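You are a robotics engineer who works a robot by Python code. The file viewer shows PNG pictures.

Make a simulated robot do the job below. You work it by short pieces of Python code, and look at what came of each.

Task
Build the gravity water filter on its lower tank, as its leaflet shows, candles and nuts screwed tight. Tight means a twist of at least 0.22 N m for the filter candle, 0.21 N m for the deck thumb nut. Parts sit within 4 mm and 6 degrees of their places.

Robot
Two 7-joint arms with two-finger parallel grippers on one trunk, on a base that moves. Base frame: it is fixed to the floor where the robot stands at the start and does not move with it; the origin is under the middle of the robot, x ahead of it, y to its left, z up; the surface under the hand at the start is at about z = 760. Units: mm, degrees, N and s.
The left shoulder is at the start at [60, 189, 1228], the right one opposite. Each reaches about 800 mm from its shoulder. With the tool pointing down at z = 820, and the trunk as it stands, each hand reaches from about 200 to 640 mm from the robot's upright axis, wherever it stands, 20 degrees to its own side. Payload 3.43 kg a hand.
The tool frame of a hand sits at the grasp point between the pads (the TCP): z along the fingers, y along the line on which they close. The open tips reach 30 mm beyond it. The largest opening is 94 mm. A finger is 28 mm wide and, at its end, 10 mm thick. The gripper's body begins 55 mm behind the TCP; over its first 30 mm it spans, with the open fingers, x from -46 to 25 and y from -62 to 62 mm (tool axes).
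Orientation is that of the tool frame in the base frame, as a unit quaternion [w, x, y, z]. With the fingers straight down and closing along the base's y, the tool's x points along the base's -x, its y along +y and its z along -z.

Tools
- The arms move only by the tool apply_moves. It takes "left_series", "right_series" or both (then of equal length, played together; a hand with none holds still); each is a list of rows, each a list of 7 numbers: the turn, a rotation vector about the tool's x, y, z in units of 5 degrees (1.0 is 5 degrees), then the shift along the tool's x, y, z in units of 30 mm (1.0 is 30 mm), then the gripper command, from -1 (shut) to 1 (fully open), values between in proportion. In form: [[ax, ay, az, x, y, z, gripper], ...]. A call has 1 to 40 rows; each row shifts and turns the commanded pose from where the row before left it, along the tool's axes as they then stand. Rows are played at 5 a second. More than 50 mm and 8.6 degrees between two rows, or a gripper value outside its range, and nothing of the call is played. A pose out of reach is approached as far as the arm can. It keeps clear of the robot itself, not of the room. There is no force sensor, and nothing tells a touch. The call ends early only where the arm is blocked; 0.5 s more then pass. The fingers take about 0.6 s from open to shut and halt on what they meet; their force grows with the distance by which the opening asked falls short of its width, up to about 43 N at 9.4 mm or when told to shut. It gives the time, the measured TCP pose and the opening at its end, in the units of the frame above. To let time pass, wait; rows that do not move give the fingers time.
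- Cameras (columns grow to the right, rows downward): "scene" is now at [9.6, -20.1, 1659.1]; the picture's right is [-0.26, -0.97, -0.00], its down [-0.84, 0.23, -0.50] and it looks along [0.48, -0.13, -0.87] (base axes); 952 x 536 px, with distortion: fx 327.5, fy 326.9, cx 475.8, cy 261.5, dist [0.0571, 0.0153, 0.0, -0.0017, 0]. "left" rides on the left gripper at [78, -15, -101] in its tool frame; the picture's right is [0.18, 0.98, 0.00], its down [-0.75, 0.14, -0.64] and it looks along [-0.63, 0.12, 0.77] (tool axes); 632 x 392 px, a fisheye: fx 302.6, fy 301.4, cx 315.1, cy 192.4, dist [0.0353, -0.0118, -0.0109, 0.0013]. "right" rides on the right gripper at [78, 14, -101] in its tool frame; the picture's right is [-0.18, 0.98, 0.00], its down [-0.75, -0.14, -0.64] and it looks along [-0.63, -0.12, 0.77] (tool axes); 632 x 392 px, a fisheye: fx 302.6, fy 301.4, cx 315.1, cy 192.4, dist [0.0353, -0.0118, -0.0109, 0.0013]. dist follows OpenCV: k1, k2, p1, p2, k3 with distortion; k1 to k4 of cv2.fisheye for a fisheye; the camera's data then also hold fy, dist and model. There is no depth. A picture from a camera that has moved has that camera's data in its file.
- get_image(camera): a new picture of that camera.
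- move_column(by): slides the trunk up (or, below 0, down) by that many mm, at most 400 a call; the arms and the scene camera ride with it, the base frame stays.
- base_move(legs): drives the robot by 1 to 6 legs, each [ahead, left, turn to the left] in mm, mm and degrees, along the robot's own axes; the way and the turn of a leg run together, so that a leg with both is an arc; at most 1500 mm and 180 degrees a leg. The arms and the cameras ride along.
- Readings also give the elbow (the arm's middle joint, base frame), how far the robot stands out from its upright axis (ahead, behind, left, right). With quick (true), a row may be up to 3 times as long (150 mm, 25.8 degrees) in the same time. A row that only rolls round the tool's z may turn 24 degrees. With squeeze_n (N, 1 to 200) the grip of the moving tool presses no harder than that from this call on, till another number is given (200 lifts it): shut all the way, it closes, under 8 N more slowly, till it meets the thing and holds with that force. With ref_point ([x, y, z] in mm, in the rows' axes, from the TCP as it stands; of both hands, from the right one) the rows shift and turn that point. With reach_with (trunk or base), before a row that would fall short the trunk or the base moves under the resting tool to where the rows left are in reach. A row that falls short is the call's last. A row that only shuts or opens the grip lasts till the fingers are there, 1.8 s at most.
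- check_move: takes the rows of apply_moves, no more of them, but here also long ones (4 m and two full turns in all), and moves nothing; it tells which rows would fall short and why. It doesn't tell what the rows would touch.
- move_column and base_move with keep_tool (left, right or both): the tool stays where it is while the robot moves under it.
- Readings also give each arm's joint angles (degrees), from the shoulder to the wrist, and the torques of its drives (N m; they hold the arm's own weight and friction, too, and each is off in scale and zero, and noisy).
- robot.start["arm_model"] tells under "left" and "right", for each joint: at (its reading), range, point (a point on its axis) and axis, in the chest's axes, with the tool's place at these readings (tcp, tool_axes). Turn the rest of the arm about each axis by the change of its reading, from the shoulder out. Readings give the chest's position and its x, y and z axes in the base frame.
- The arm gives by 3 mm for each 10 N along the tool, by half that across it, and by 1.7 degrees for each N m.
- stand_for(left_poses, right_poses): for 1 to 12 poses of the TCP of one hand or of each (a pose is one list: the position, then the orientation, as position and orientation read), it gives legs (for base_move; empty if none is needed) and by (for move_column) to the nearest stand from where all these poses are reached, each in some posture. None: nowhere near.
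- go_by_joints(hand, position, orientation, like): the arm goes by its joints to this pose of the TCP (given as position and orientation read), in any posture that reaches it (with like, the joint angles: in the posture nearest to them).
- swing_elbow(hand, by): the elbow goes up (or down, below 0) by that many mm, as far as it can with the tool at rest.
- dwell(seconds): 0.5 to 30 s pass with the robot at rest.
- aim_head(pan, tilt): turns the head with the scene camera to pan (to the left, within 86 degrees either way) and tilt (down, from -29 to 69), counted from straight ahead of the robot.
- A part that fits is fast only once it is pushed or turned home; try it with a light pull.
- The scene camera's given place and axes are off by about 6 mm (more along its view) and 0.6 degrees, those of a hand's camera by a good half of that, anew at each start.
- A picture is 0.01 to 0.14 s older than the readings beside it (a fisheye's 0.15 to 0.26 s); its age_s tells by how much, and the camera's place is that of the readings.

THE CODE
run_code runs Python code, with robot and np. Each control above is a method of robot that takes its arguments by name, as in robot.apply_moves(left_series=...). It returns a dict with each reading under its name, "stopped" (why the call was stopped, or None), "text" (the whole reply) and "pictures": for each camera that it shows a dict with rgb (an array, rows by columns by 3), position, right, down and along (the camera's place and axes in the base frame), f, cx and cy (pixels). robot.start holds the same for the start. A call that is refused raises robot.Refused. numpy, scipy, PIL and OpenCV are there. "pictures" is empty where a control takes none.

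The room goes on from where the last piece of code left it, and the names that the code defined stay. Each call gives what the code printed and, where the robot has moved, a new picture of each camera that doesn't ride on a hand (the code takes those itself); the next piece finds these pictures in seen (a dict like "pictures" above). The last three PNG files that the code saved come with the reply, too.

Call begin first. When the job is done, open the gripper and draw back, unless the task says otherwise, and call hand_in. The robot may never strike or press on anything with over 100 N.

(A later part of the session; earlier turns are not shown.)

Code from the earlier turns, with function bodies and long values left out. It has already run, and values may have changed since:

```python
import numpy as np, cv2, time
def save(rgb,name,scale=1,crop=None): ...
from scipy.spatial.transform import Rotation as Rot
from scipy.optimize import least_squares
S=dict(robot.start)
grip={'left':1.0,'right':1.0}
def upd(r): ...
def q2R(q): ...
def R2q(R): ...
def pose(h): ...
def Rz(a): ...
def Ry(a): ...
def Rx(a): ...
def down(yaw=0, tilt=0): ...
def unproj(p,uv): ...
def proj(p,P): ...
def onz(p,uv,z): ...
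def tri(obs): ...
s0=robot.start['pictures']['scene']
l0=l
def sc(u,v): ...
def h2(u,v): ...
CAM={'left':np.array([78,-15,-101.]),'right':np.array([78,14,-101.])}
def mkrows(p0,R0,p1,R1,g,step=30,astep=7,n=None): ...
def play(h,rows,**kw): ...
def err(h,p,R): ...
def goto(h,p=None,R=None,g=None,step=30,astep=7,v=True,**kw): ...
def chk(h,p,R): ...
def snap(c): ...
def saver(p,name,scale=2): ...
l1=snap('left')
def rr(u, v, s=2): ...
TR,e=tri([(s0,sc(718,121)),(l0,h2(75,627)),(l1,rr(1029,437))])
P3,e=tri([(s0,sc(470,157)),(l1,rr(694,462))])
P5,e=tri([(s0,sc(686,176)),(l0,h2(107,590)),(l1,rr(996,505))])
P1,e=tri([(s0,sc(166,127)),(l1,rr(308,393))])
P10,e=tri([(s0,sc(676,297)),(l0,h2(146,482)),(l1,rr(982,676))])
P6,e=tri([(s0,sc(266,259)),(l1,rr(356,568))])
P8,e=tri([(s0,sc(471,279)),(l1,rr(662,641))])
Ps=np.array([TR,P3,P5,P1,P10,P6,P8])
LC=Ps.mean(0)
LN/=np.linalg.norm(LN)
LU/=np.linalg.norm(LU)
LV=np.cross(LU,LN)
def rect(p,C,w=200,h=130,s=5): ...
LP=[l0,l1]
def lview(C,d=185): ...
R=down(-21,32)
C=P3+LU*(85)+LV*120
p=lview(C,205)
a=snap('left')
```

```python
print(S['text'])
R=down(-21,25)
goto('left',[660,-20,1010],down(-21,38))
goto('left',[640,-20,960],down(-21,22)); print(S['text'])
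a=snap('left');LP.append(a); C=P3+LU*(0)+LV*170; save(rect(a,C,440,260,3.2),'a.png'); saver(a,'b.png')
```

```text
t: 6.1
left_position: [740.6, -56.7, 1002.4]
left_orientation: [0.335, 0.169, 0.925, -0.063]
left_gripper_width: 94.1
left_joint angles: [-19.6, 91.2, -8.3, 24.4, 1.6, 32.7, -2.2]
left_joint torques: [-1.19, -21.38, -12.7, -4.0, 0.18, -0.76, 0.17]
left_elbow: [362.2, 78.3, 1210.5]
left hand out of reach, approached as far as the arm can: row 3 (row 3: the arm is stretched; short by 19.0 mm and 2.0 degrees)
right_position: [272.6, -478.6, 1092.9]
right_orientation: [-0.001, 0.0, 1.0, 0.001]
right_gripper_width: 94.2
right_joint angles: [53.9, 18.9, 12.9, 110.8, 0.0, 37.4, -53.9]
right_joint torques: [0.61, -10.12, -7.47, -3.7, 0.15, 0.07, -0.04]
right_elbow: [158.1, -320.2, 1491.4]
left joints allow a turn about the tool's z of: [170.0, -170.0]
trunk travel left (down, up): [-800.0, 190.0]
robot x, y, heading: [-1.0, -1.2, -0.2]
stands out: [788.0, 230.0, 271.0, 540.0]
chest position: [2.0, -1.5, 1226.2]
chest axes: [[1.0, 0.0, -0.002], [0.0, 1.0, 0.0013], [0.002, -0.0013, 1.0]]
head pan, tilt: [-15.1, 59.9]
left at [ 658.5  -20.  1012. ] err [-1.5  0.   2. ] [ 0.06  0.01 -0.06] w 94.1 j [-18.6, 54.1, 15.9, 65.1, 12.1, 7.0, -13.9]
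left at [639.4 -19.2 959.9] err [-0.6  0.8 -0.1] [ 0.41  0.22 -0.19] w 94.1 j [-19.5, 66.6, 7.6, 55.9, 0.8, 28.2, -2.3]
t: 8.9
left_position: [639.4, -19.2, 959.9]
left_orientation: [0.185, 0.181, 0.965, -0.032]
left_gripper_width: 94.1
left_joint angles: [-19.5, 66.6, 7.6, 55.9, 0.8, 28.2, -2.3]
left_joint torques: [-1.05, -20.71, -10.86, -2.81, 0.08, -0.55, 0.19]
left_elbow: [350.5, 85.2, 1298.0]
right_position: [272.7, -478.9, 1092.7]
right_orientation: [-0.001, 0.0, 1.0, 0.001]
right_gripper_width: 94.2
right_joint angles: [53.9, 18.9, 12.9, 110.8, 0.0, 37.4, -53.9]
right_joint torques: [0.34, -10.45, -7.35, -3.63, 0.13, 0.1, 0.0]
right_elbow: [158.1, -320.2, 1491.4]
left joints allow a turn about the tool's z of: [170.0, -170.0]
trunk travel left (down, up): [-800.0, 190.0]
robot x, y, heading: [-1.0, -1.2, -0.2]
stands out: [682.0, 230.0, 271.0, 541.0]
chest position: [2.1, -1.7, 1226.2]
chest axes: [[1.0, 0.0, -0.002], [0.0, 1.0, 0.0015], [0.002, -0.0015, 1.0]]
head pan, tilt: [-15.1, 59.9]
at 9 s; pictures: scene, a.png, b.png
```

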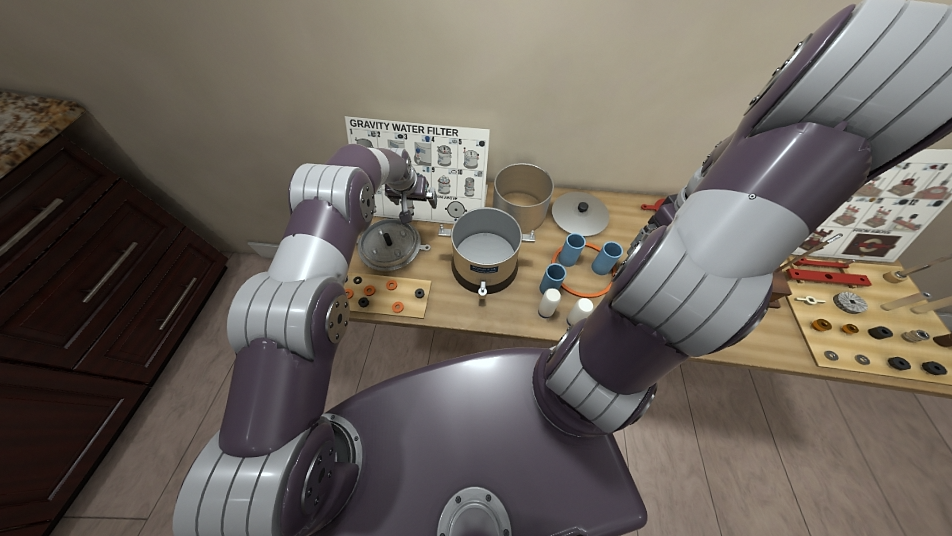

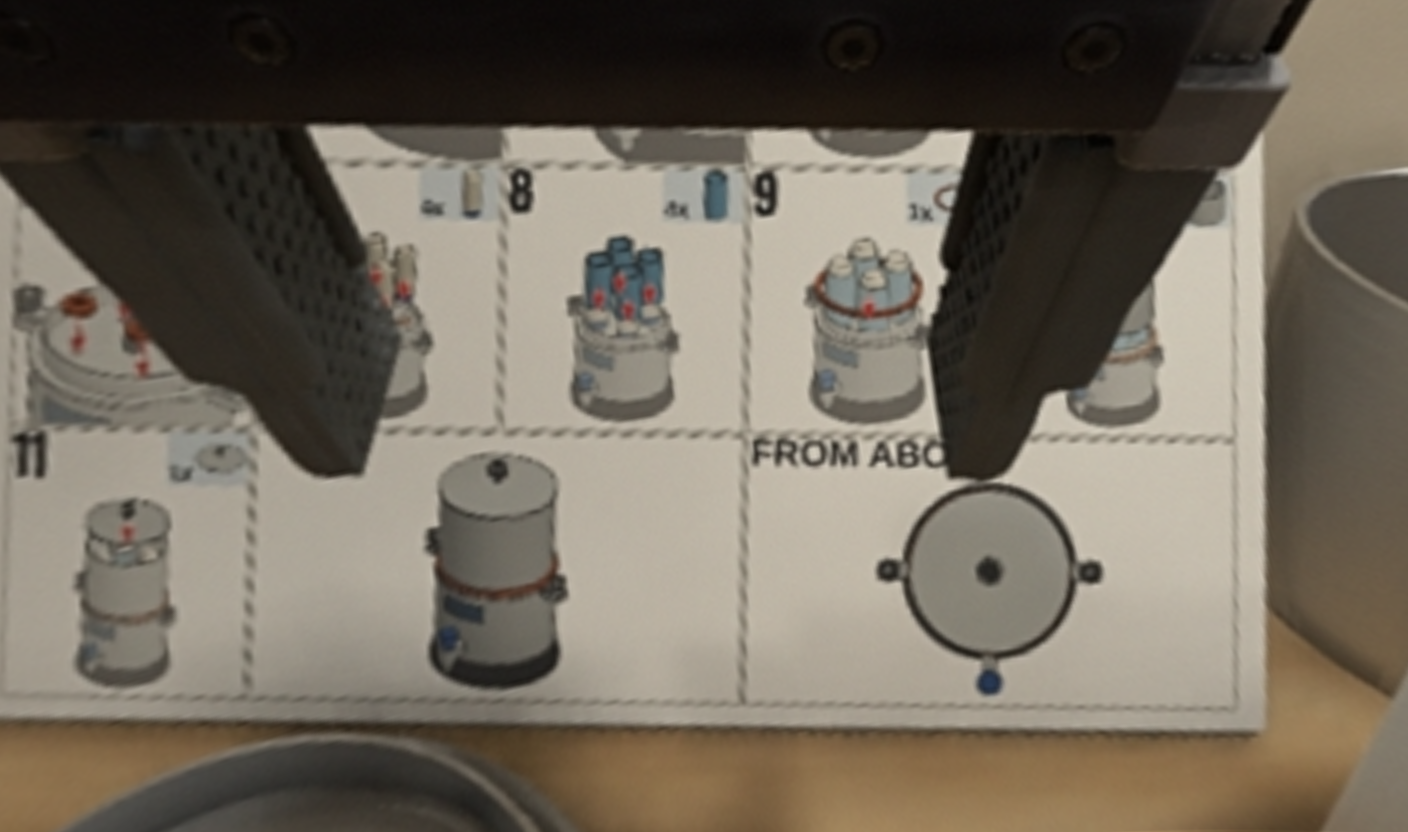

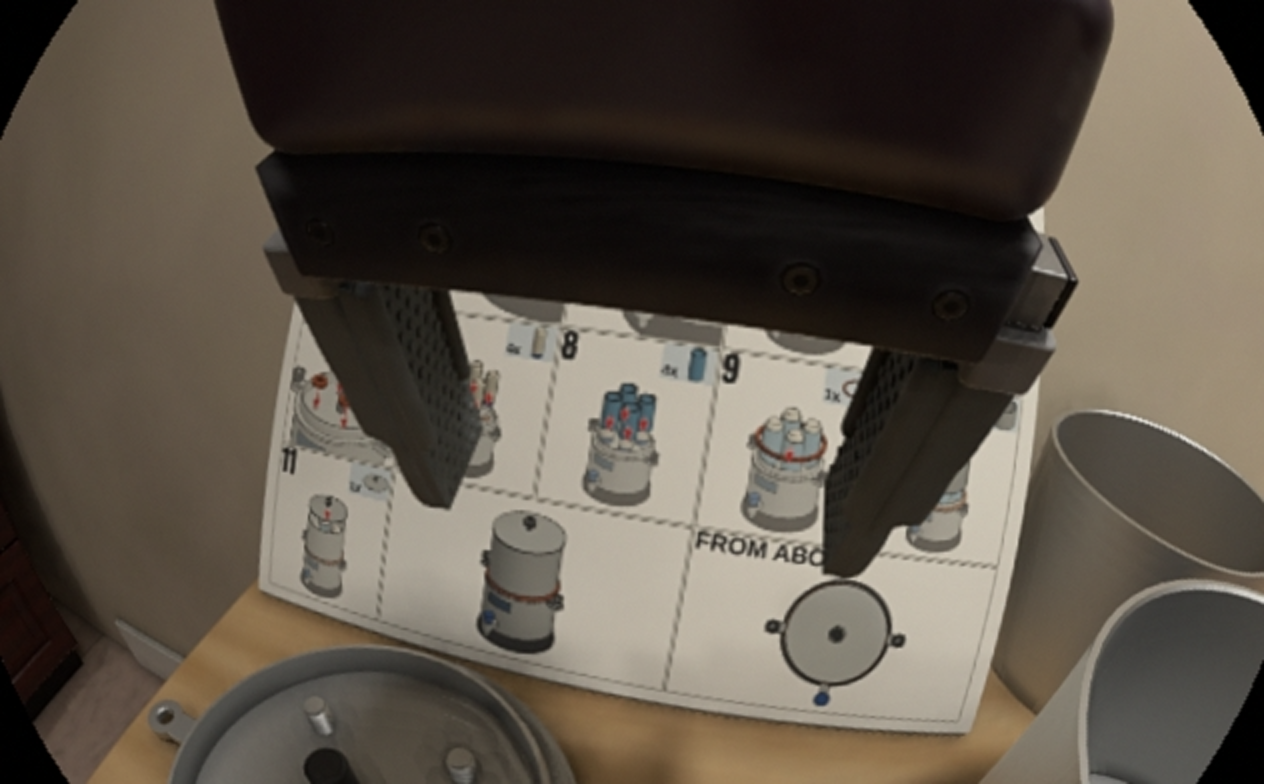

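```python
def play(h,rows,**kw):
    r=None
    for i in range(0,len(rows),40):
        r=upd(robot.apply_moves(**{h+'_series':rows[i:i+40]},**kw))
        bad=[x for x in r['text'].split('\n') if any(k in x for k in('out of reach','short','block','backed'))]
        if r['stopped'] or bad:
            print('!!STOPPED',r['stopped'],bad); r['bad']=True; break
    grip[h]=rows[-1][6]
    return r
goto('left',[560,40,1040],down(-21,10))
goto('left',[430,200,1060],down(0,0))
r=upd(robot.base_move(legs=[[0,0,-21]])); print(r['text'])
r=upd(robot.aim_head(pan=0,tilt=58))
```

```text
left at [ 560.5   41.2 1040.2] err [0.5 1.2 0.2] [-0.35  0.15  0.15] w 94.1 j [-15.9, 44.2, 11.7, 76.9, 2.1, 37.1, -6.5]
left at [ 429.1  200.2 1059.8] err [-0.9  0.2 -0.2] [ 0.   -0.23 -0.23] w 94.1 j [1.9, 21.1, 20.2, 105.2, 0.2, 33.1, -2.2]
t: 14.1
left_position: [472.0, 31.7, 1059.1]
left_orientation: [0.002, 0.185, 0.983, 0.0]
left_gripper_width: 94.1
left_joint angles: [1.9, 21.1, 20.1, 105.1, 0.0, 33.3, -2.1]
left_joint torques: [-0.94, -12.96, -8.76, -1.37, 0.2, -0.09, 0.13]
left_elbow: [302.5, 93.4, 1471.7]
right_position: [81.2, -544.1, 1094.5]
right_orientation: [-0.001, 0.184, 0.983, 0.001]
right_gripper_width: 94.2
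right_joint angles: [53.8, 19.2, 12.9, 110.6, 0.0, 37.5, -53.8]
right_joint torques: [0.14, -10.78, -7.57, -3.45, 0.06, 0.03, 0.04]
right_elbow: [28.6, -358.2, 1493.9]
trunk travel left (down, up): [-799.0, 191.0]
robot x, y, heading: [-0.1, -0.5, -21.2]
stands out: [475.0, 265.0, 267.0, 540.0]
chest position: [1.4, -2.0, 1226.6]
chest axes: [[0.9322, -0.362, -0.0013], [0.362, 0.9322, 0.0005], [0.001, -0.0009, 1.0]]
head pan, tilt: [-15.1, 59.9]
at 15 s; pictures: scene
```

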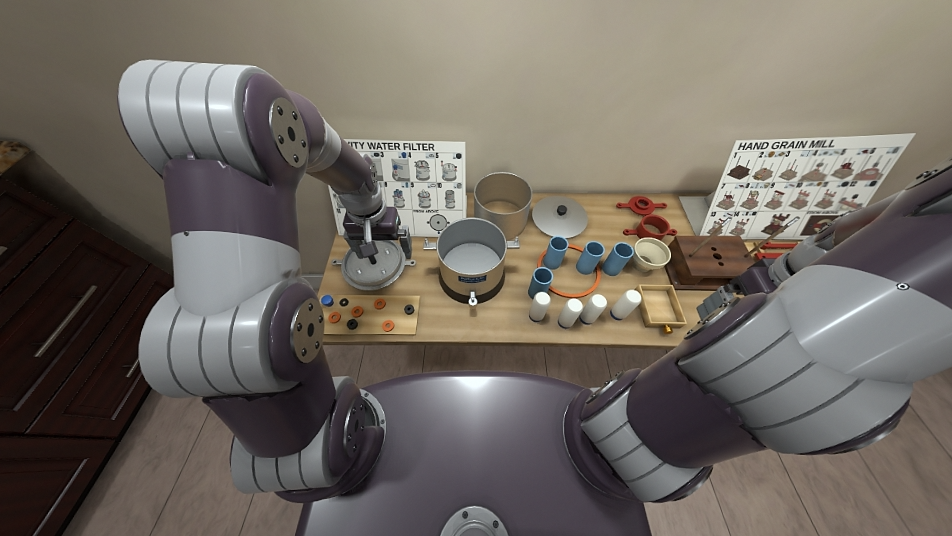

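```python
W=Rz(21)  # base->work
def pose(h): return W@np.array(S[h+'_position'],float), W@q2R(S[h+'_orientation'])
DC={'left':np.zeros(6),'right':np.zeros(6)}  # mount correction: shift (cam axes), rotvec deg (cam axes)
def applycal(p,dc=None):
    if p['cam'] in DC:
        if dc is None: dc=DC[p['cam']]
        A=p['A0']@Rot.from_rotvec(dc[3:6],degrees=True).as_matrix()
        q=dict(p); q['position']=p['P0']+p['A0']@dc[:3]; q['right'],q['down'],q['along']=A.T
        return q
    return p
def snap(c):
    p=dict(robot.get_image(camera=c)['pictures'][c])
    A=W@np.array([p['right'],p['down'],p['along']]).T
    u,s_,vt=np.linalg.svd(A);A=u@vt
    p['cam']=c;p['A0']=A;p['P0']=W@np.array(p['position']);p['position']=p['P0'];p['right'],p['down'],p['along']=A.T
    if c in DC: p['tcp']=pose(c); p['w']=S[c+'_gripper_width']
    return applycal(p)
s1=snap('scene')
save(s1['rgb'],'a.png',3.5,(300,150,700,360))
for n,uv,z in [('knob',(327,299),785),('blk',(344,302),768),('o1',(379,304),768),('o2',(357,311),768),('o3',(336,317),768),('o4',(388,326),768),('nutA',(409,309),775),('nutB',(352,325),775),('deck',(373,267),775),('tank',(471,246),900),('tap',(473,298),825),('c1',(542,299),870),('c2',(575,305),870),('c3',(599,301),870),('c4',(634,297),870),('ring',(573,272),765),('lid',(560,218),770),('up',(502,192),900),('edge',(470,343),760)]:
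    print(n,onz(s1,uv,z))
print(pose('left'),pose('right'))
```

```text
knob [430.5  429.49 785.  ]
blk [428.41 386.63 768.  ]
o1 [421.09 283.83 768.  ]
o2 [399.46 343.46 768.  ]
o3 [381.58 398.99 768.  ]
o4 [352.86 247.78 768.  ]
nutA [401.44 192.71 775.  ]
nutB [354.24 346.33 775.  ]
deck [544.33 319.76 775.  ]
tank [537.63  11.75 900.  ]
tap [412.01   6.4  825.  ]
c1 [ 387.38 -176.56  870.  ]
c2 [ 370.25 -260.4   870.  ]
c3 [ 381.83 -324.6   870.  ]
c4 [ 393.71 -417.45  870.  ]
ring [ 530.34 -307.06  765.  ]
lid [ 744.28 -294.55  770.  ]
up [743.14 -84.48 900.  ]
edge [304.74  14.94 760.  ]
(array([ 429.2 ,  198.71, 1059.2 ]), array([[-1.  ,  0.01,  0.  ],
       [ 0.01,  1.  ,  0.  ],
       [-0.  ,  0.  , -1.  ]])) (array([ 271.05, -478.98, 1094.4 ]), array([[-1.,  0., -0.],
       [ 0.,  1.,  0.],
       [ 0.,  0., -1.]]))
at 15 s; pictures: a.png
```

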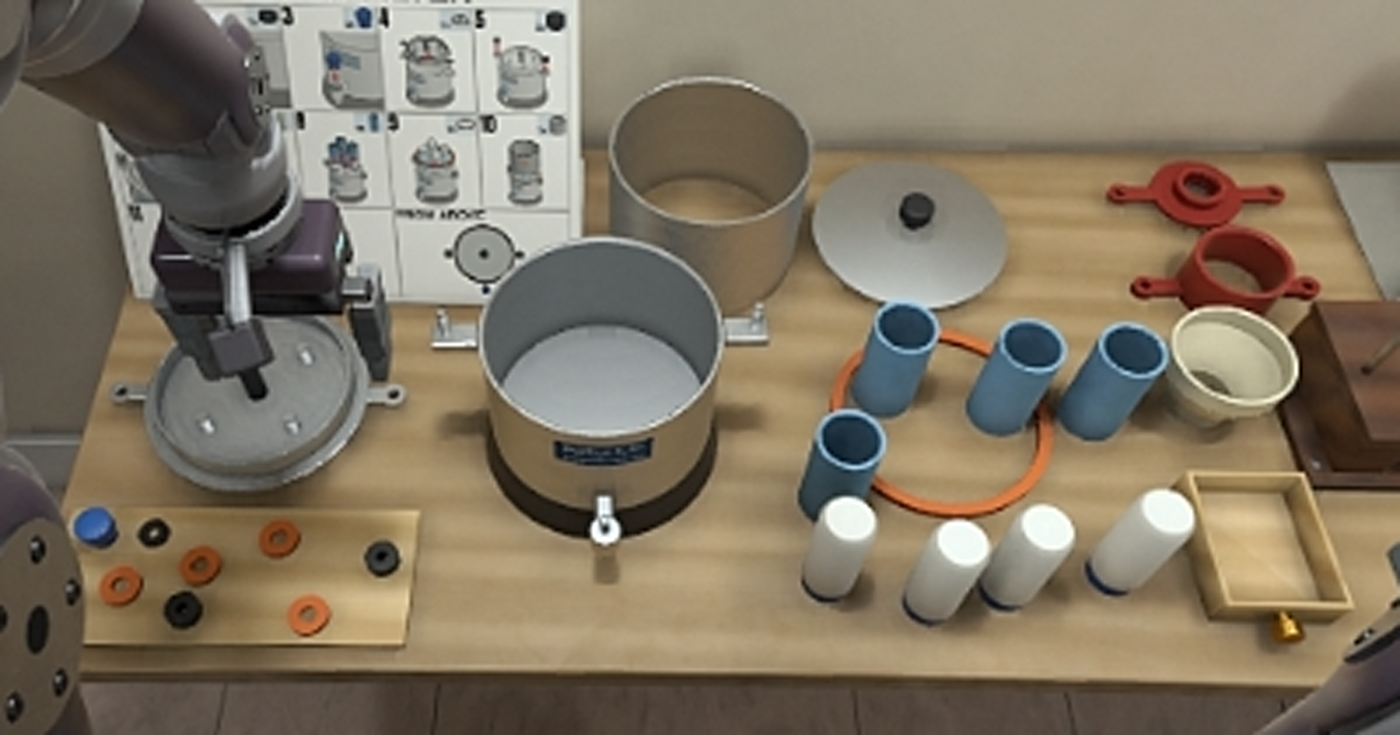

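```python
CL=[]
def still(h,n=1):
    upd(robot.dwell(seconds=0.5))
for p,yaw,tilt in [([420,300,900],0,0),([420,340,850],0,-10),([400,300,880],-50,0),([400,330,870],-95,0),([400,320,880],-45,5),([410,330,880],45,0),([400,330,870],90,0),([380,330,880],135,0),([400,330,930],60,-12)]:
    r=goto('left',p,down(yaw,tilt),step=35,astep=8)
    if r.get('bad'): break
    still('left'); CL.append(snap('left'))
def mosaic(ps,name,cols=3,scale=0.75):
    ims=[cv2.resize(p['rgb'] if isinstance(p,dict) else p,None,fx=scale,fy=scale,interpolation=cv2.INTER_AREA if scale<1 else cv2.INTER_CUBIC) for p in ps]
    while len(ims)%cols: ims.append(ims[0]*0)
    save(np.vstack([np.hstack(ims[i:i+cols]) for i in range(0,len(ims),cols)]),name)
mosaic(CL,'a.png'); saver(CL[1],'b.png')
```

```text
left at [419.48 301.02 901.2 ] err [-0.52  1.02  1.2 ] [ 0.04 -0.23 -0.32] w 94.1 j [17.7, 43.3, 28.5, 93.2, 0.7, 14.8, -18.7]
left at [420.11 341.54 848.4 ] err [ 0.11  1.54 -1.6 ] [-0.18 -0.24 -0.03] w 94.1 j [21.5, 59.1, 23.3, 78.0, -6.8, 28.9, -15.2]
left at [400.36 298.93 881.1 ] err [ 0.36 -1.07  1.1 ] [-0.14  0.39 -0.2 ] w 94.1 j [18.3, 45.5, 29.0, 95.5, -0.1, 10.3, -68.2]
left at [400.13 329.69 870.  ] err [ 0.13 -0.31  0.  ] [ 0.25 -0.05  0.01] w 94.1 j [22.8, 48.2, 28.7, 92.2, -0.8, 10.8, -116.9]
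left at [398.43 320.15 878.3 ] err [-1.57  0.15 -1.7 ] [ 0.07 -0.06  0.18] w 94.1 j [24.3, 44.2, 32.2, 93.4, 29.8, 9.6, -98.3]
left at [409.73 330.06 882.3 ] err [-0.27  0.06  2.3 ] [ 0.03 -0.25  0.24] w 94.1 j [22.4, 60.0, 3.0, 107.2, 0.9, 9.5, 22.1]
left at [401.86 329.93 868.2 ] err [ 1.86 -0.07 -1.8 ] [-0.16 -0.03  0.13] w 94.1 j [22.9, 60.8, 4.9, 106.7, 1.3, 7.7, 66.1]
left at [379.38 329.87 880.3 ] err [-0.62 -0.13  0.3 ] [-0.11  0.02  0.24] w 94.1 j [24.3, 56.7, 7.0, 111.4, 1.4, 5.0, 109.7]
left at [398.76 330.45 931.3 ] err [-1.24  0.45  1.3 ] [ 0.1  -0.15 -0.12] w 94.1 j [26.7, 50.9, 8.9, 101.1, 13.6, 29.6, 20.9]
at 37 s; pictures: scene, a.png, b.png
```

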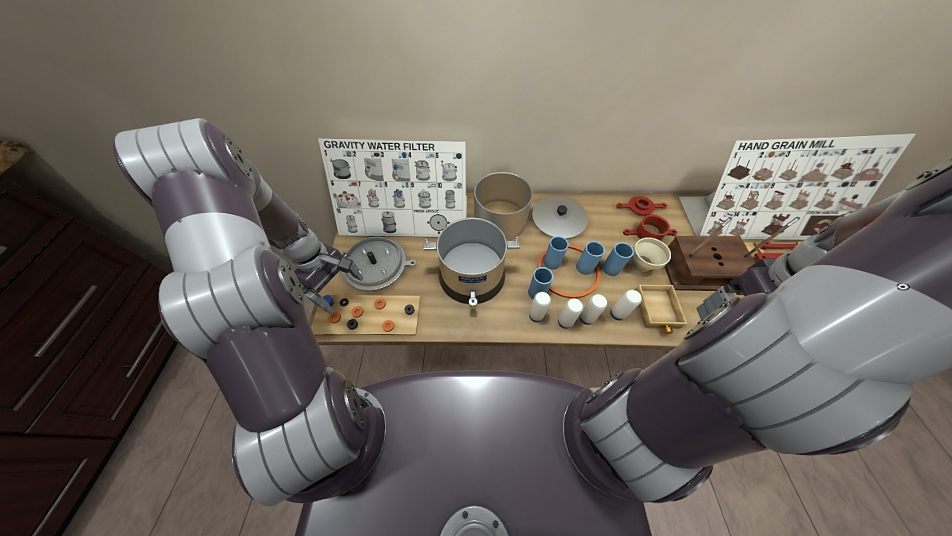

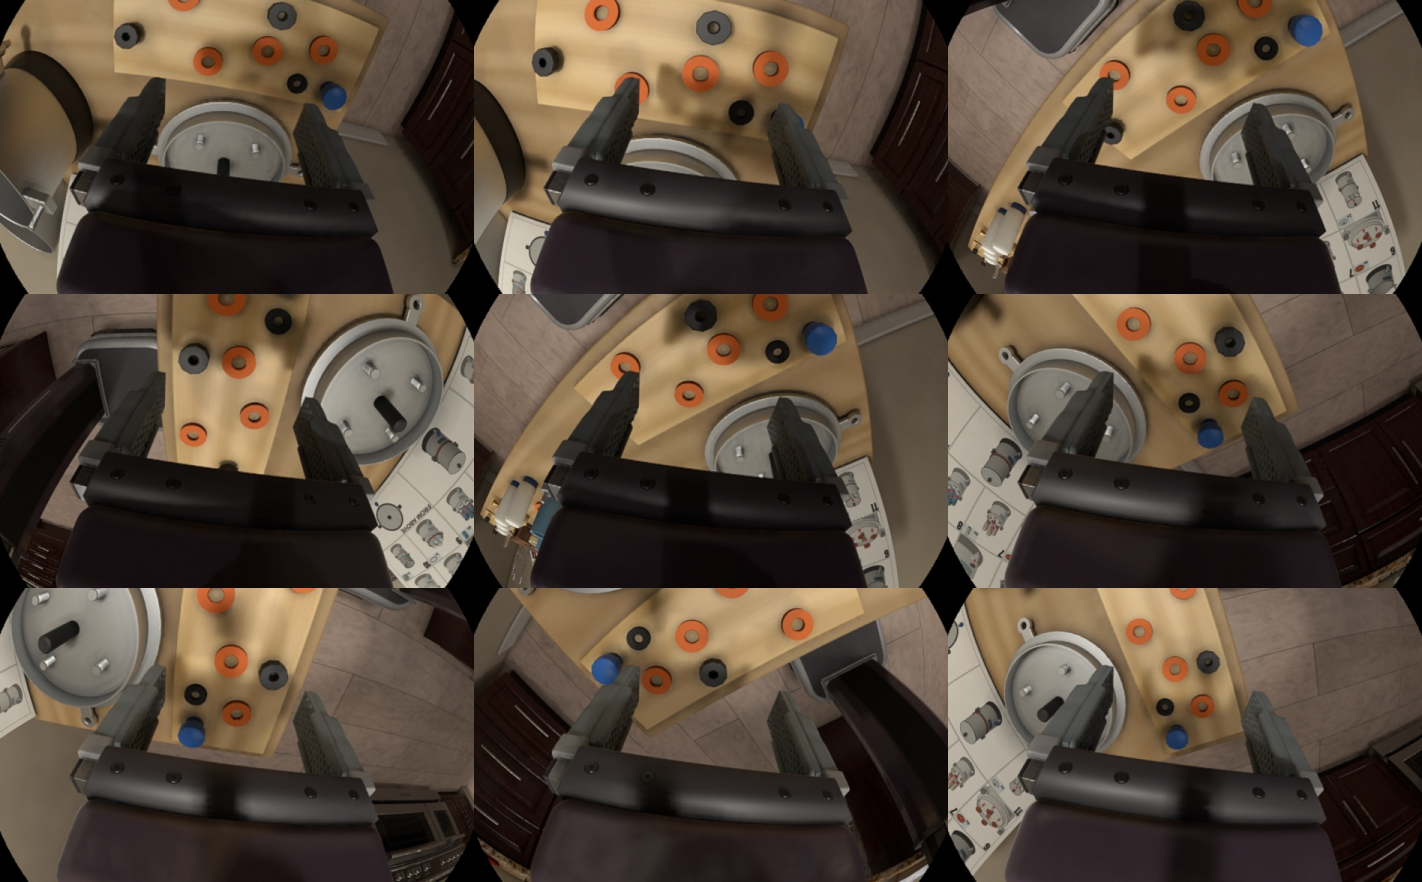

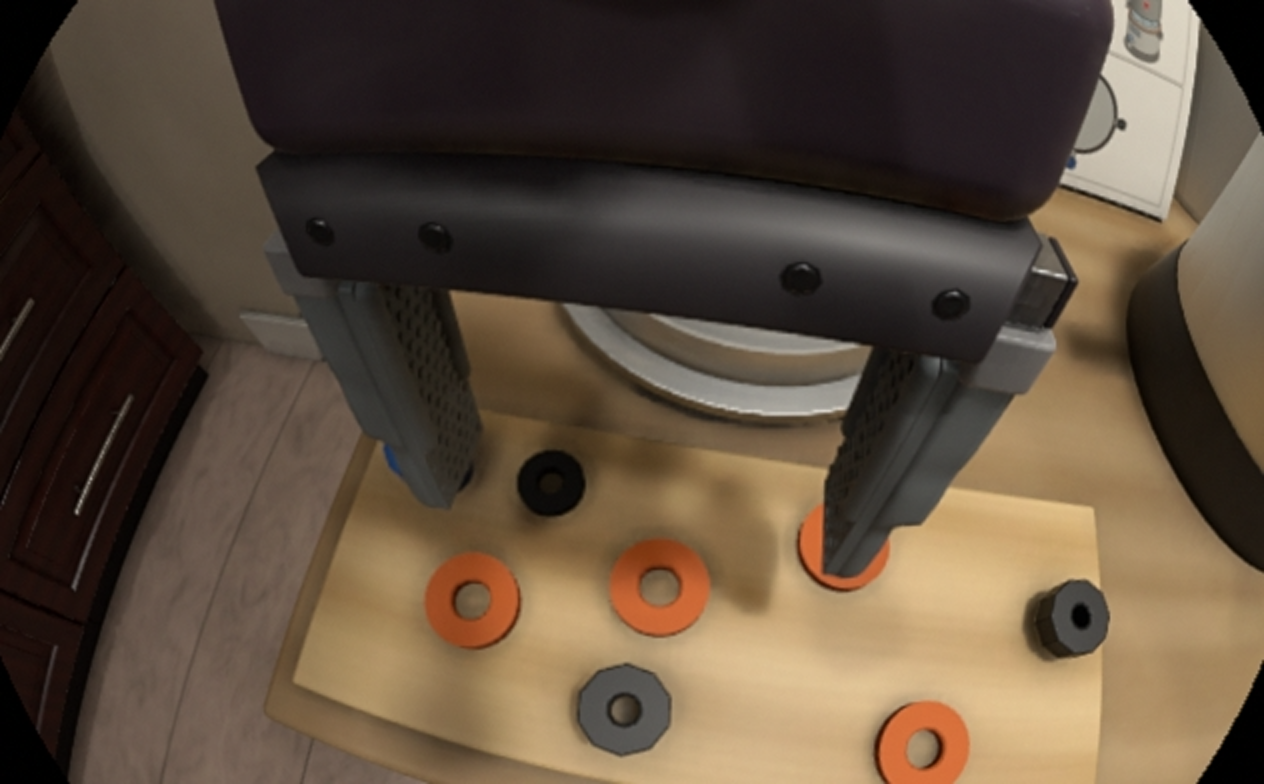

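```python
def blobs(p,score,thr,amin=60,amax=6000,up=4):
    sc_=cv2.resize(score.astype(np.float32),None,fx=up,fy=up,interpolation=cv2.INTER_CUBIC)
    cs,hier=cv2.findContours((sc_>thr).astype(np.uint8),cv2.RETR_CCOMP,cv2.CHAIN_APPROX_NONE)
    out=[]
    if hier is None: return out
    for c,hh in zip(cs,hier[0]):
        if hh[3]>=0: continue
        a=cv2.contourArea(c)/up/up
        if a<amin or a>amax: continue
        pts=(c[:,0,:]+.5)/up-.5
        el=cv2.fitEllipse(c); ea=np.pi*el[1][0]*el[1][1]/4/up/up
        hole=None
        if hh[2]>=0:
            ch=[cs[i] for i in range(len(cs)) if hier[0][i][3]>=0 and cs[hier[0][i][3]] is c]
            ch=max(ch,key=cv2.contourArea); hole=(ch[:,0,:]+.5)/up-.5
        edge=pts[:,0].min()<1 or pts[:,1].min()<1 or pts[:,0].max()>p['rgb'].shape[1]-2 or pts[:,1].max()>p['rgb'].shape[0]-2
        out.append(dict(pts=pts,c=(np.array(el[0])+.5)/up-.5,a=a,fill=a/ea,hole=hole,edge=edge))
    return out
def orange(p):
    f=p['rgb'].astype(float)+1; return (f[...,0]-f[...,1])/(f[...,0]+20)
a=CL[1]; o=orange(a); print(o[98,301-15], o[60,200], o[110,330])
def segd(p,pts,c,z0,z1,mode='min'):
    d=unproj(p,pts); P=p['position']
    A=P[:2]+d[:,:2]*((z0-P[2])/d[:,2:3])-c[:2]; B=P[:2]+d[:,:2]*((z1-P[2])/d[:,2:3])-c[:2]
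    if mode=='max': return np.maximum(np.linalg.norm(A,axis=1),np.linalg.norm(B,axis=1))
    t=np.clip(-(A*(B-A)).sum(1)/np.maximum(((B-A)**2).sum(1),1e-9),0,1)
    return np.linalg.norm(A+(B-A)*t[:,None],axis=1)
O0=np.array([[421,284],[399,343],[381,399],[353,248.]])
obsL=[]
for i,p in enumerate(CL):
    for b in blobs(p,orange(p),0.33,200):
        if b['edge'] or abs(b['fill']-1)>0.008 or b['hole'] is None: continue
        X=onz(p,b['c'],768); k=np.argmin(np.linalg.norm(O0-X[:2],axis=1))
        if np.linalg.norm(O0[k]-X[:2])<25: obsL.append((i,k,b)); print(i,k,X,round(b['fill'],3))
```

```text
0.45045045045045046 0.13596491228070176 0.1956521739130435
0 0 [427.31 270.08 768.  ] 1.0
0 1 [404.2  329.53 768.  ] 1.0
0 2 [387.74 388.76 768.  ] 0.999
1 1 [402.79 330.73 768.  ] 1.0
1 2 [386.17 389.68 768.  ] 0.999
2 0 [425.09 271.96 768.  ] 1.0
2 1 [402.02 331.29 768.  ] 1.0
3 3 [358.18 241.28 768.  ] 1.0
3 0 [424.78 274.2  768.  ] 1.0
3 1 [401.45 333.25 768.  ] 1.0
4 0 [425.9  271.05 768.  ] 1.0
4 1 [402.56 330.74 768.  ] 1.0
5 2 [387.49 389.32 768.  ] 1.0
5 1 [403.93 330.45 768.  ] 1.0
5 0 [427.19 271.24 768.  ] 1.0
6 2 [388.86 391.61 768.  ] 1.0
6 1 [405.31 332.74 768.  ] 1.0
7 2 [387.73 392.34 768.  ] 0.999
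7 1 [404.06 333.48 768.  ] 1.0
7 3 [360.71 241.46 768.  ] 0.999
8 2 [387.8  389.83 768.  ] 1.0
8 1 [404.3  330.64 768.  ] 0.999
8 0 [427.96 271.17 768.  ] 1.0
at 37 s; pictures: none, as the robot has not moved
```

```python
def resL(x,pr=True):
    dc=x[:6]; C=x[6:14].reshape(4,2); z0,z1,ro,ri=x[14:18]; out=[]
    ps=[applycal(p,dc) for p in CL]
    for i,k,b in obsL:
        out.append((segd(ps[i],b['pts'][::len(b['pts'])//24][:24],C[k],z0,z1)-ro)/0.15/np.sqrt(8))
        out.append((segd(ps[i],b['hole'][::len(b['hole'])//12][:12],C[k],z0,z1,'max')-ri)/0.2/np.sqrt(8))
    out.append(dc[:3]/3.5); out.append(dc[3:]/0.4)
    return np.concatenate(out)
x0=np.r_[np.zeros(6),[426,271,403,331,387,390,359,241],765,770,14,6]
sol=least_squares(resL,x0,loss='soft_l1'); x=sol.x
print(x[:6],x[6:14],x[14:]); print('rms',np.sqrt(np.mean(sol.fun**2))*0.15*np.sqrt(8))
print('sd',np.sqrt(np.diag(np.linalg.inv(sol.jac.T@sol.jac))))
for i,k,b in obsL:
    p=applycal(CL[i],x[:6])
    s_=least_squares(lambda c:segd(p,b['pts'],c,x[14],x[15])-c[2],np.r_[x[6+2*k:8+2*k],14])
    print(i,k,s_.x[:2]-x[6+2*k:8+2*k],s_.x[2].round(2))
```

```text
[ 1.07  4.48 -7.65  0.03  0.15  0.03] [427.38 271.56 403.49 332.51 386.51 393.02 358.84 238.03] [769.18 773.53  16.13   6.84]
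rms 0.3960004639188026
sd [0.27 0.41 0.44 0.06 0.07 0.08 0.11 0.12 0.06 0.05 0.14 0.15 0.18 0.22 0.44 0.43 0.05 0.06]
0 0 [ 0.17 -0.41] 16.06
0 1 [ 0.33 -0.47] 16.31
0 2 [ 0.42 -0.18] 16.35
1 1 [ 0.26 -0.3 ] 16.28
1 2 [0.15 0.02] 16.31
2 0 [0.05 0.61] 16.04
2 1 [0.14 0.58] 16.34
3 3 [0.02 0.15] 15.96
3 0 [-0.06  0.41] 15.95
3 1 [-0.25  0.22] 16.07
4 0 [ 0.44 -0.41] 16.08
4 1 [ 0.27 -0.09] 16.21
5 2 [-0.75 -0.54] 16.3
5 1 [-0.79 -0.58] 16.17
5 0 [-0.78 -0.46] 16.05
6 2 [0.14 0.84] 16.29
6 1 [0.17 0.8 ] 16.23
7 2 [-0.05 -0.05] 16.16
7 1 [-0.16  0.01] 15.99
7 3 [-0.04 -0.14] 16.06
8 2 [-0.02 -0.03] 16.16
8 1 [-0.13 -0.04] 15.95
8 0 [0.11 0.25] 15.81
at 37 s; pictures: none, as the robot has not moved
```

```python
goto('left',[400,260,900],down(0,-15),step=35,astep=8)
FL=[]
for g in [1,0.3,-0.4,-1]:
    play('left',[[0,0,0,0,0,0,g]]); still('left'); FL.append(snap('left')); print(S['left_gripper_width'])
play('left',[[0,0,0,0,0,0,1]])
def crop(p,box,s): 
    x0,y0,x1,y1=box; return cv2.resize(p['rgb'][y0:y1,x0:x1],None,fx=s,fy=s,interpolation=cv2.INTER_CUBIC)
def gam(im,g=0.6): return (255*(im/255.)**g).astype(np.uint8)
save(gam(np.vstack([crop(p,(170,85,450,185),5) for p in FL[:2]])),'a.png')
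save(gam(np.vstack([crop(p,(170,85,450,185),5) for p in FL[2:]])),'b.png')
```

```text
left at [400.25 260.44 897.9 ] err [ 0.25  0.44 -2.1 ] [ 0.   -0.14 -0.4 ] w 94.1 j [10.5, 55.3, 11.1, 97.6, -5.5, 30.7, -5.6]
94.1
61.1
28.2
0.1
at 44 s; pictures: scene, a.png, b.png
```

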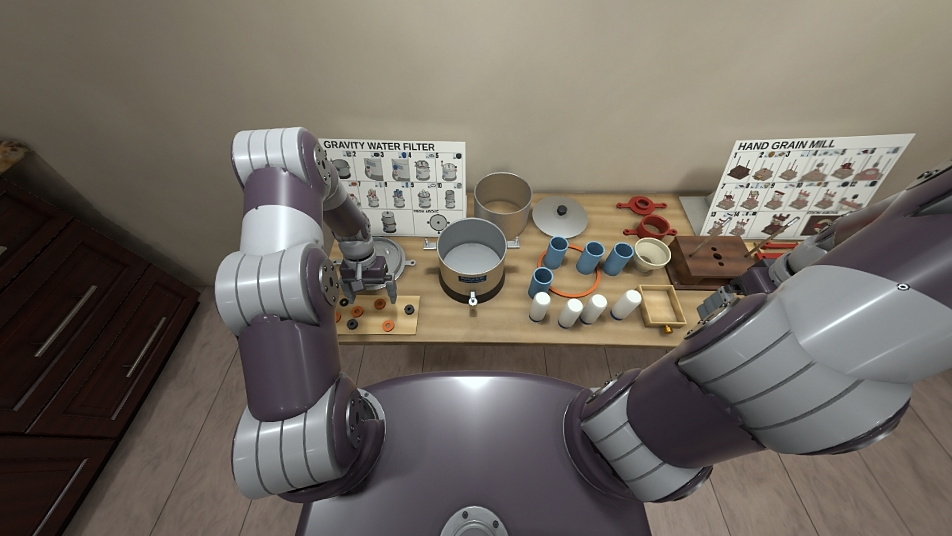

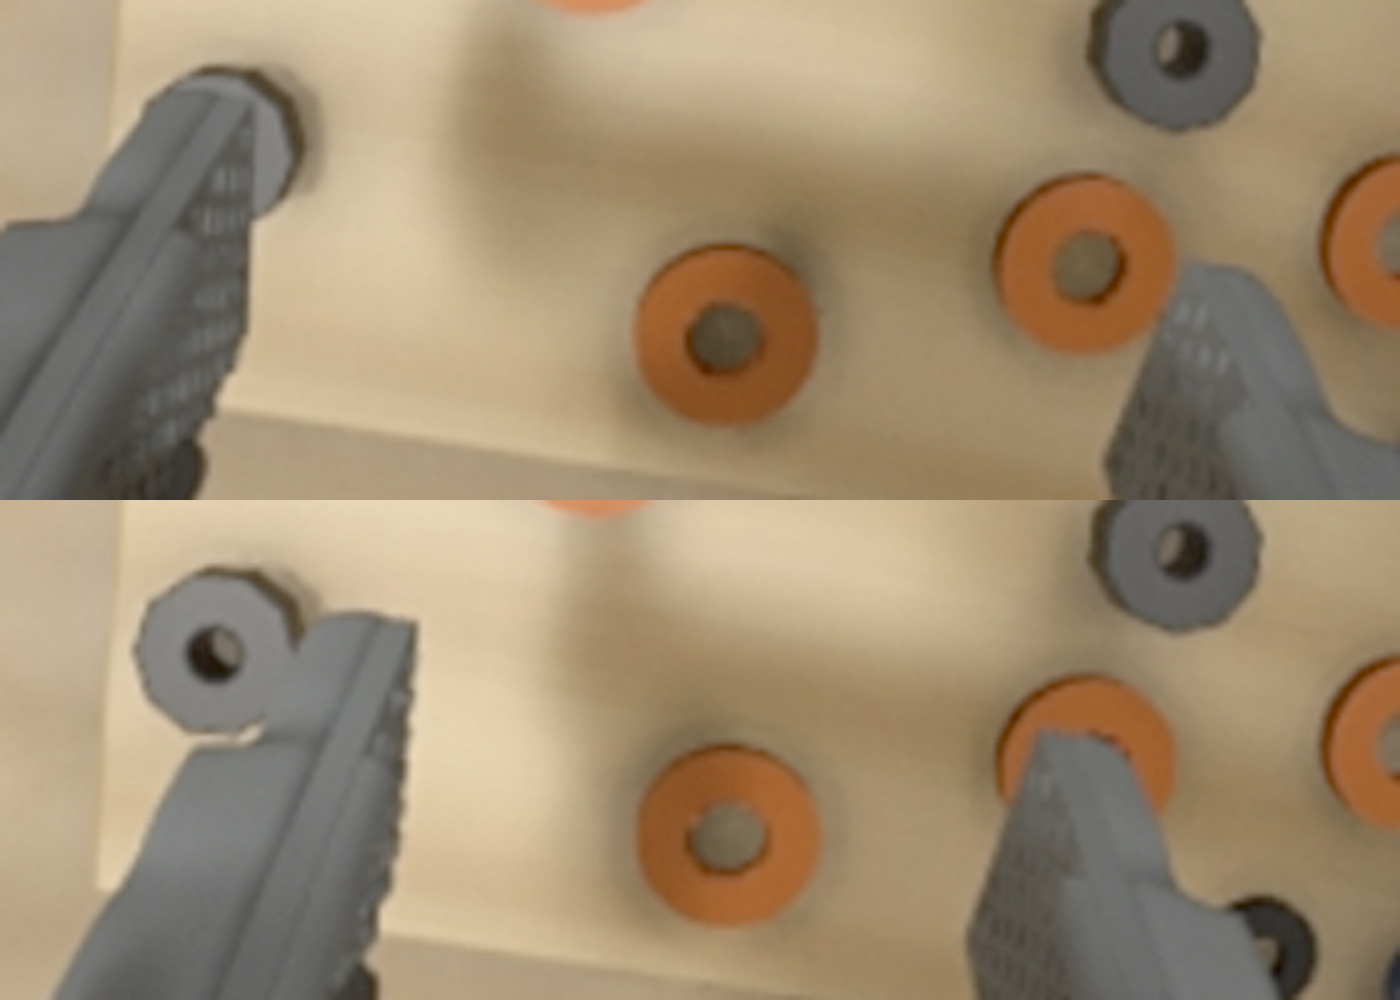

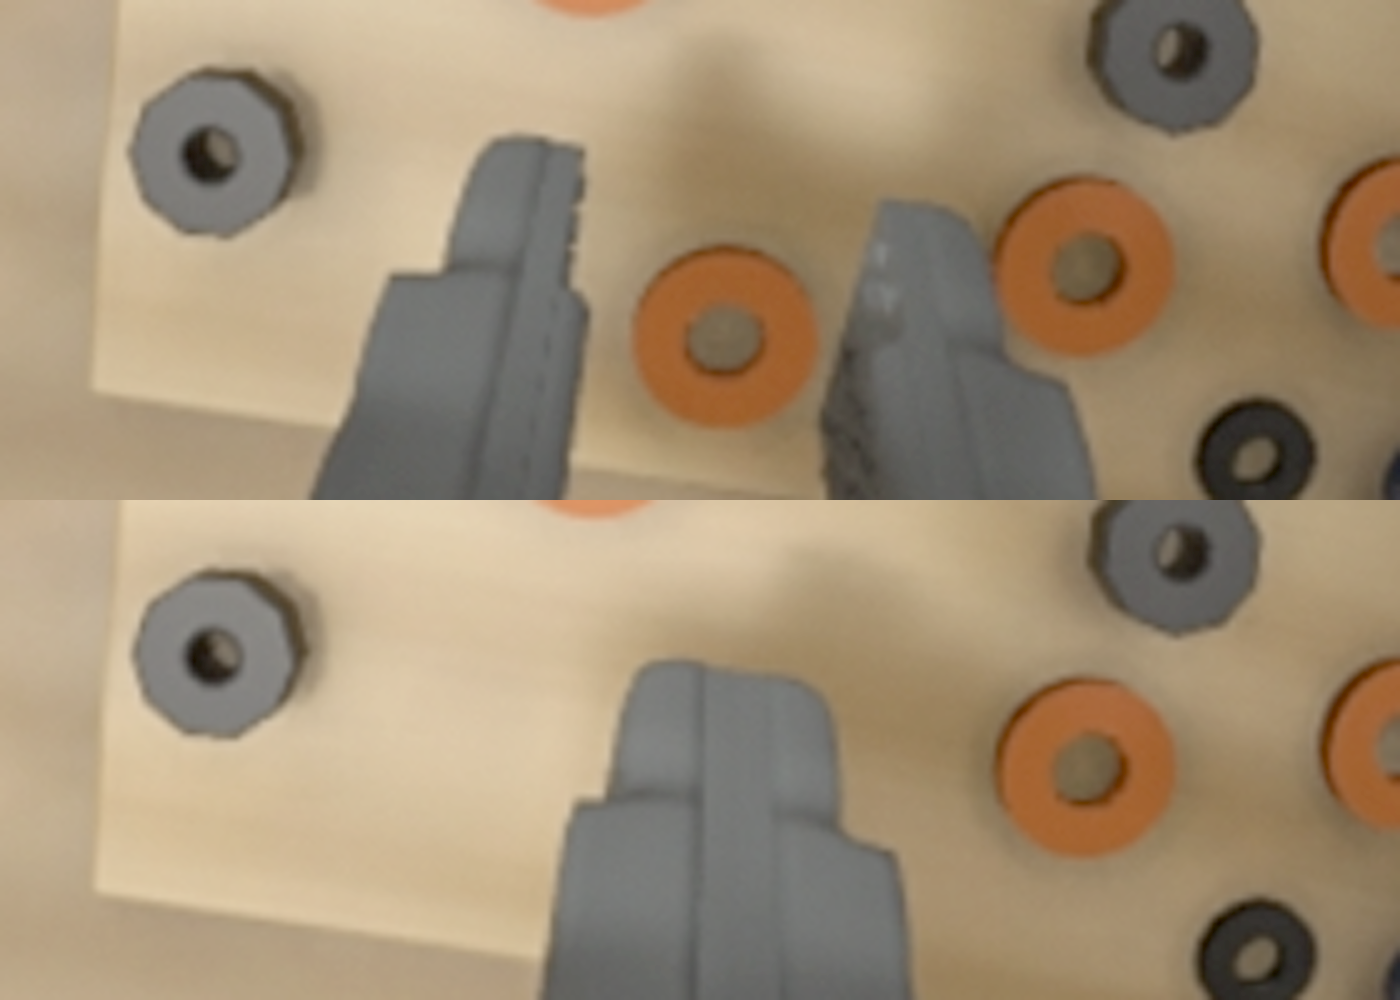

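```python
def cp(u,v,box,s): return (box[0]+(u+.5)/s-.5,box[1]+(v+.5)/s-.5)
bx=(170,85)
tipobs=[(0,-1,(254,100)),(0,1,(1184,256)),(1,-1,(416,122)),(1,1,(1038,229)),(2,-1,(584,149)),(2,1,(881,201)),(3,0,(737,172))]
def tipres(y,dc,FL=FL,tipobs=tipobs,bx=bx):
    o=[]
    for i,sg,uv in tipobs:
        p=applycal(FL[i],dc); P,R=p['tcp']
        o.append(proj(p,P+R@np.array([y[0],y[1]+sg*p['w']/2,y[2]]))[0]-cp(*uv,bx,5))
    return np.concatenate(o)
for dc in [np.zeros(6),x[:6]]:
    s_=least_squares(tipres,[10,0,30],args=(dc,)); print(s_.x,s_.fun)
p=FL[0];P,R=p['tcp'];print(R.T@(p['P0']-P),R.T@p['A0'])
```

```text
[15.11 -3.93 29.92] [-0.47  0.49  0.84  0.36  0.36  0.6  -0.47 -0.25  0.89 -0.04 -0.94 -0.83 -0.13 -0.32]
[16.92 -2.76 21.19] [-0.52  0.46  0.78  0.36  0.37  0.57 -0.47 -0.26  0.93 -0.04 -0.9  -0.82 -0.13 -0.28]
[  78.28  -16.34 -102.07] [[ 0.18 -0.75 -0.63]
 [ 0.98  0.14  0.12]
 [ 0.   -0.64  0.77]]
at 44 s; pictures: none, as the robot has not moved
```

```python
for p in CL+FL:
    P,R=p['tcp']; A=R.T@p['A0']
    if p is CL[0]: Aref=A
    print(R.T@(p['P0']-P),Rot.from_matrix(A@Aref.T).as_rotvec(degrees=True), P, p['P0'])
for i in range(3):
    r=upd(robot.dwell(seconds=0.5)); p=snap('left'); print(r['left_position'],r['left_orientation'],p['P0'],r['robot x, y, heading'],r['chest position'])
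```

```text
[  79.21  -14.05 -102.  ] [0. 0. 0.] [421.47 299.75 900.5 ] [ 342.27  285.63 1002.5 ]
[  77.9   -15.29 -101.31] [-0.16  0.19  0.14] [419.99 341.28 848.6 ] [360.43 326.23 961.7 ]
[  78.3   -15.51 -100.7 ] [-0.33  0.23  0.01] [400.28 298.58 881.4 ] [338.93 349.04 982.4 ]
[  77.47  -14.86 -100.58] [-0.14  0.32 -0.03] [400.07 329.56 870.1 ] [391.91 407.73 970.9 ]
[  77.28  -14.02 -103.07] [-0.09  0.19  0.  ] [398.53 320.19 878.1 ] [327.55 371.14 973.8 ]
[ 78.13 -14.35 -99.84] [ 0.03  0.21 -0.14] [409.55 329.99 882.3 ] [363.83 264.34 981.7 ]
[  77.65  -13.05 -102.28] [-0.22  0.21  0.09] [402.08 329.9  868.3 ] [415.17 252.56 970.8 ]
[  76.64  -13.08 -101.22] [-0.01  0.12  0.08] [379.66 329.98 880.2 ] [443.45 285.48 981.4 ]
[  79.6   -13.99 -100.89] [-0.09 -0.   -0.04] [398.67 330.42 931.1 ] [ 382.26  274.1  1046.3 ]
[  78.28  -16.34 -102.07] [-0.16  0.17  0.04] [400.25 260.44 898.  ] [ 350.98  243.98 1016.8 ]
[  78.3   -16.34 -102.17] [-0.19  0.23  0.03] [400.25 259.9  898.3 ] [ 350.97  243.45 1017.2 ]
[  78.39  -16.55 -102.13] [-0.24  0.16  0.  ] [400.16 260.4  897.6 ] [ 351.05  243.8  1016.6 ]
[  78.36  -16.39 -101.84] [-0.13  0.04  0.07] [400.12 259.95 898.  ] [ 351.23  243.33 1016.8 ]
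[467.8, 98.5, 899.3] [-0.127, 0.182, 0.975, 0.027] [ 350.93  244.93 1017.7 ] [-0.1, -0.5, -21.2] [1.6, -2.2, 1226.6]
[467.8, 98.4, 899.3] [-0.127, 0.182, 0.975, 0.027] [ 350.93  244.93 1017.7 ] [-0.1, -0.5, -21.2] [1.6, -2.2, 1226.6]
[467.8, 98.4, 899.3] [-0.127, 0.182, 0.975, 0.027] [ 350.93  244.93 1017.7 ] [-0.1, -0.5, -21.2] [1.6, -2.2, 1226.6]
at 46 s; pictures: scene
```

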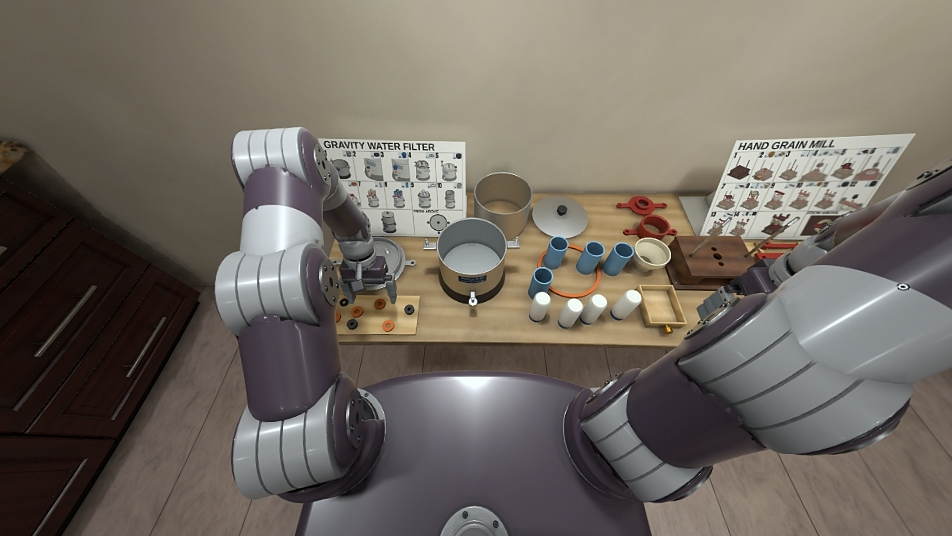

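```python
def meanmount(ps):
    T=np.mean([p['tcp'][1].T@(p['P0']-p['tcp'][0]) for p in ps],0)
    A=Rot.from_matrix([p['tcp'][1].T@p['A0'] for p in ps]).mean().as_matrix()
    return T,A
MT={};MA={}
MT['left'],MA['left']=meanmount(CL+FL[:1]); print(MT,MA)
def ctcp(p):
    h=p['cam']; R=p['A0']@MA[h].T; return p['P0']-R@MT[h],R
def tipres(y,dc,FL=FL,tipobs=tipobs,bx=bx,fs=1):
    o=[]
    for i,sg,uv in tipobs:
        p=dict(applycal(FL[i],dc)); P,R=ctcp(p); p['f']*=fs;p['fy']*=fs
        o.append(proj(p,P+R@np.array([y[0],y[1]+sg*p['w']/2,y[2]]))[0]-cp(*uv,bx,5))
    return np.concatenate(o)
def resL2(x,usef,usetip):
    dc=x[:6]; C=x[6:14].reshape(4,2); z0,z1,ro,ri=x[14:18]; fs=1+x[18]*0.01; tip=x[19:22]; out=[]
    ps=[dict(applycal(p,dc)) for p in CL]
    for p in ps: p['f']*=fs;p['fy']*=fs
    for i,k,b in obsL:
        out.append((segd(ps[i],b['pts'][::len(b['pts'])//24][:24],C[k],z0,z1)-ro)/0.15/np.sqrt(8))
        out.append((segd(ps[i],b['hole'][::len(b['hole'])//12][:12],C[k],z0,z1,'max')-ri)/0.2/np.sqrt(8))
    out.append(dc[:3]/3.5); out.append(dc[3:]/0.4); out.append([x[18]/(1 if usef else 1e-3)])
    out.append(tipres(tip,dc,fs=fs)/0.5); out.append((tip-[14,0,30])/(np.array([.5,.1,.1]) if usetip else 100))
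    return np.concatenate(out)
for usef,usetip in [(0,0),(0,1),(1,0),(1,1)]:
    sol=least_squares(resL2,np.r_[x0,0,14,0,30],args=(usef,usetip)); y=sol.x
    print(usef,usetip,'cost',sol.cost.round(1),y[:6],y[6:14],y[14:])
```

```text
{'left': array([  78.05,  -14.45, -101.4 ])} {'left': array([[ 0.18, -0.75, -0.63],
       [ 0.98,  0.14,  0.12],
       [ 0.  , -0.64,  0.77]])}
0 0 cost 368.9 [ 0.86  4.43 -7.15  0.07  0.2   0.04] [427.32 271.61 403.46 332.48 386.48 392.91 358.92 238.2 ] [769.07 773.4   16.12   6.83  -0.    16.44  -0.99  22.34]
0 1 cost 460.7 [ 1.13  2.45 -4.57 -0.03  0.19 -0.1 ] [427.26 271.94 403.36 332.39 386.34 392.37 359.36 238.78] [767.58 771.88  16.01   6.79  -0.    14.1   -0.21  29.79]
1 0 cost 359.1 [ 0.88  3.61 -3.51 -0.12  0.19  0.06] [427.27 271.63 403.46 332.46 386.49 392.87 358.91 238.24] [769.12 773.5   16.11   6.83  -1.49  15.79  -0.85  23.68]
1 1 cost 411.6 [ 1.12  1.41  1.83 -0.39  0.18 -0.03] [427.19 271.86 403.38 332.38 386.37 392.47 359.21 238.66] [768.07 772.51  16.01   6.81  -2.97  13.7   -0.17  29.85]
at 46 s; pictures: none, as the robot has not moved
```

```python
def look(h,T,yaw,tilt,d,off=14):
    R=down(yaw,tilt); dirv=R@np.array([-np.sin(np.radians(off)),0,np.cos(np.radians(off))])
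    c=np.array(T,float)-dirv*d; return c-R@CAM[h],R
T=[400,330,768]
for yaw,tilt,d in [(0,25,230),(0,-25,200),(0,-12,300),(-60,-25,220),(-90,15,220),(-90,-20,260),(-30,10,260),(40,20,230),(90,20,230),(90,-25,220),(120,-10,250),(30,-30,220),(0,-5,180)]:
    p,R=look('left',T,yaw,tilt,d)
    low=min((p+R@np.array(v))[2] for v in [(14,57,30),(-14,57,30),(14,-57,30),(-14,-57,30)])
    r=goto('left',p,R,step=35,astep=8); print('   low',low.round())
    if r.get('bad'): break
    still('left'); CL.append(snap('left'))
mosaic(CL[9:],'a.png',4,0.55)
```

```text
left at [367.54 344.82 887.9 ] err [-1.09 -0.18 -0.27] [-0.27  0.16 -0.3 ] w 93.8 j [35.9, 55.2, 14.1, 122.2, -26.1, -34.9, -11.3]
   low 855.0
!!STOPPED None ["left hand out of reach, approached as far as the arm can: row 3 (row 3: the arm can't take that pose from this posture; short by 7.0 mm and 3.0 degrees)"]
left at [403.08 345.71 870.5 ] err [-63.09   0.71  30.68] [  0.08 -31.86  -0.15] w 93.8 j [26.6, 66.0, -4.8, 115.1, -49.8, -3.9, 23.4]
   low 807.0
at 49 s; pictures: scene, a.png
```

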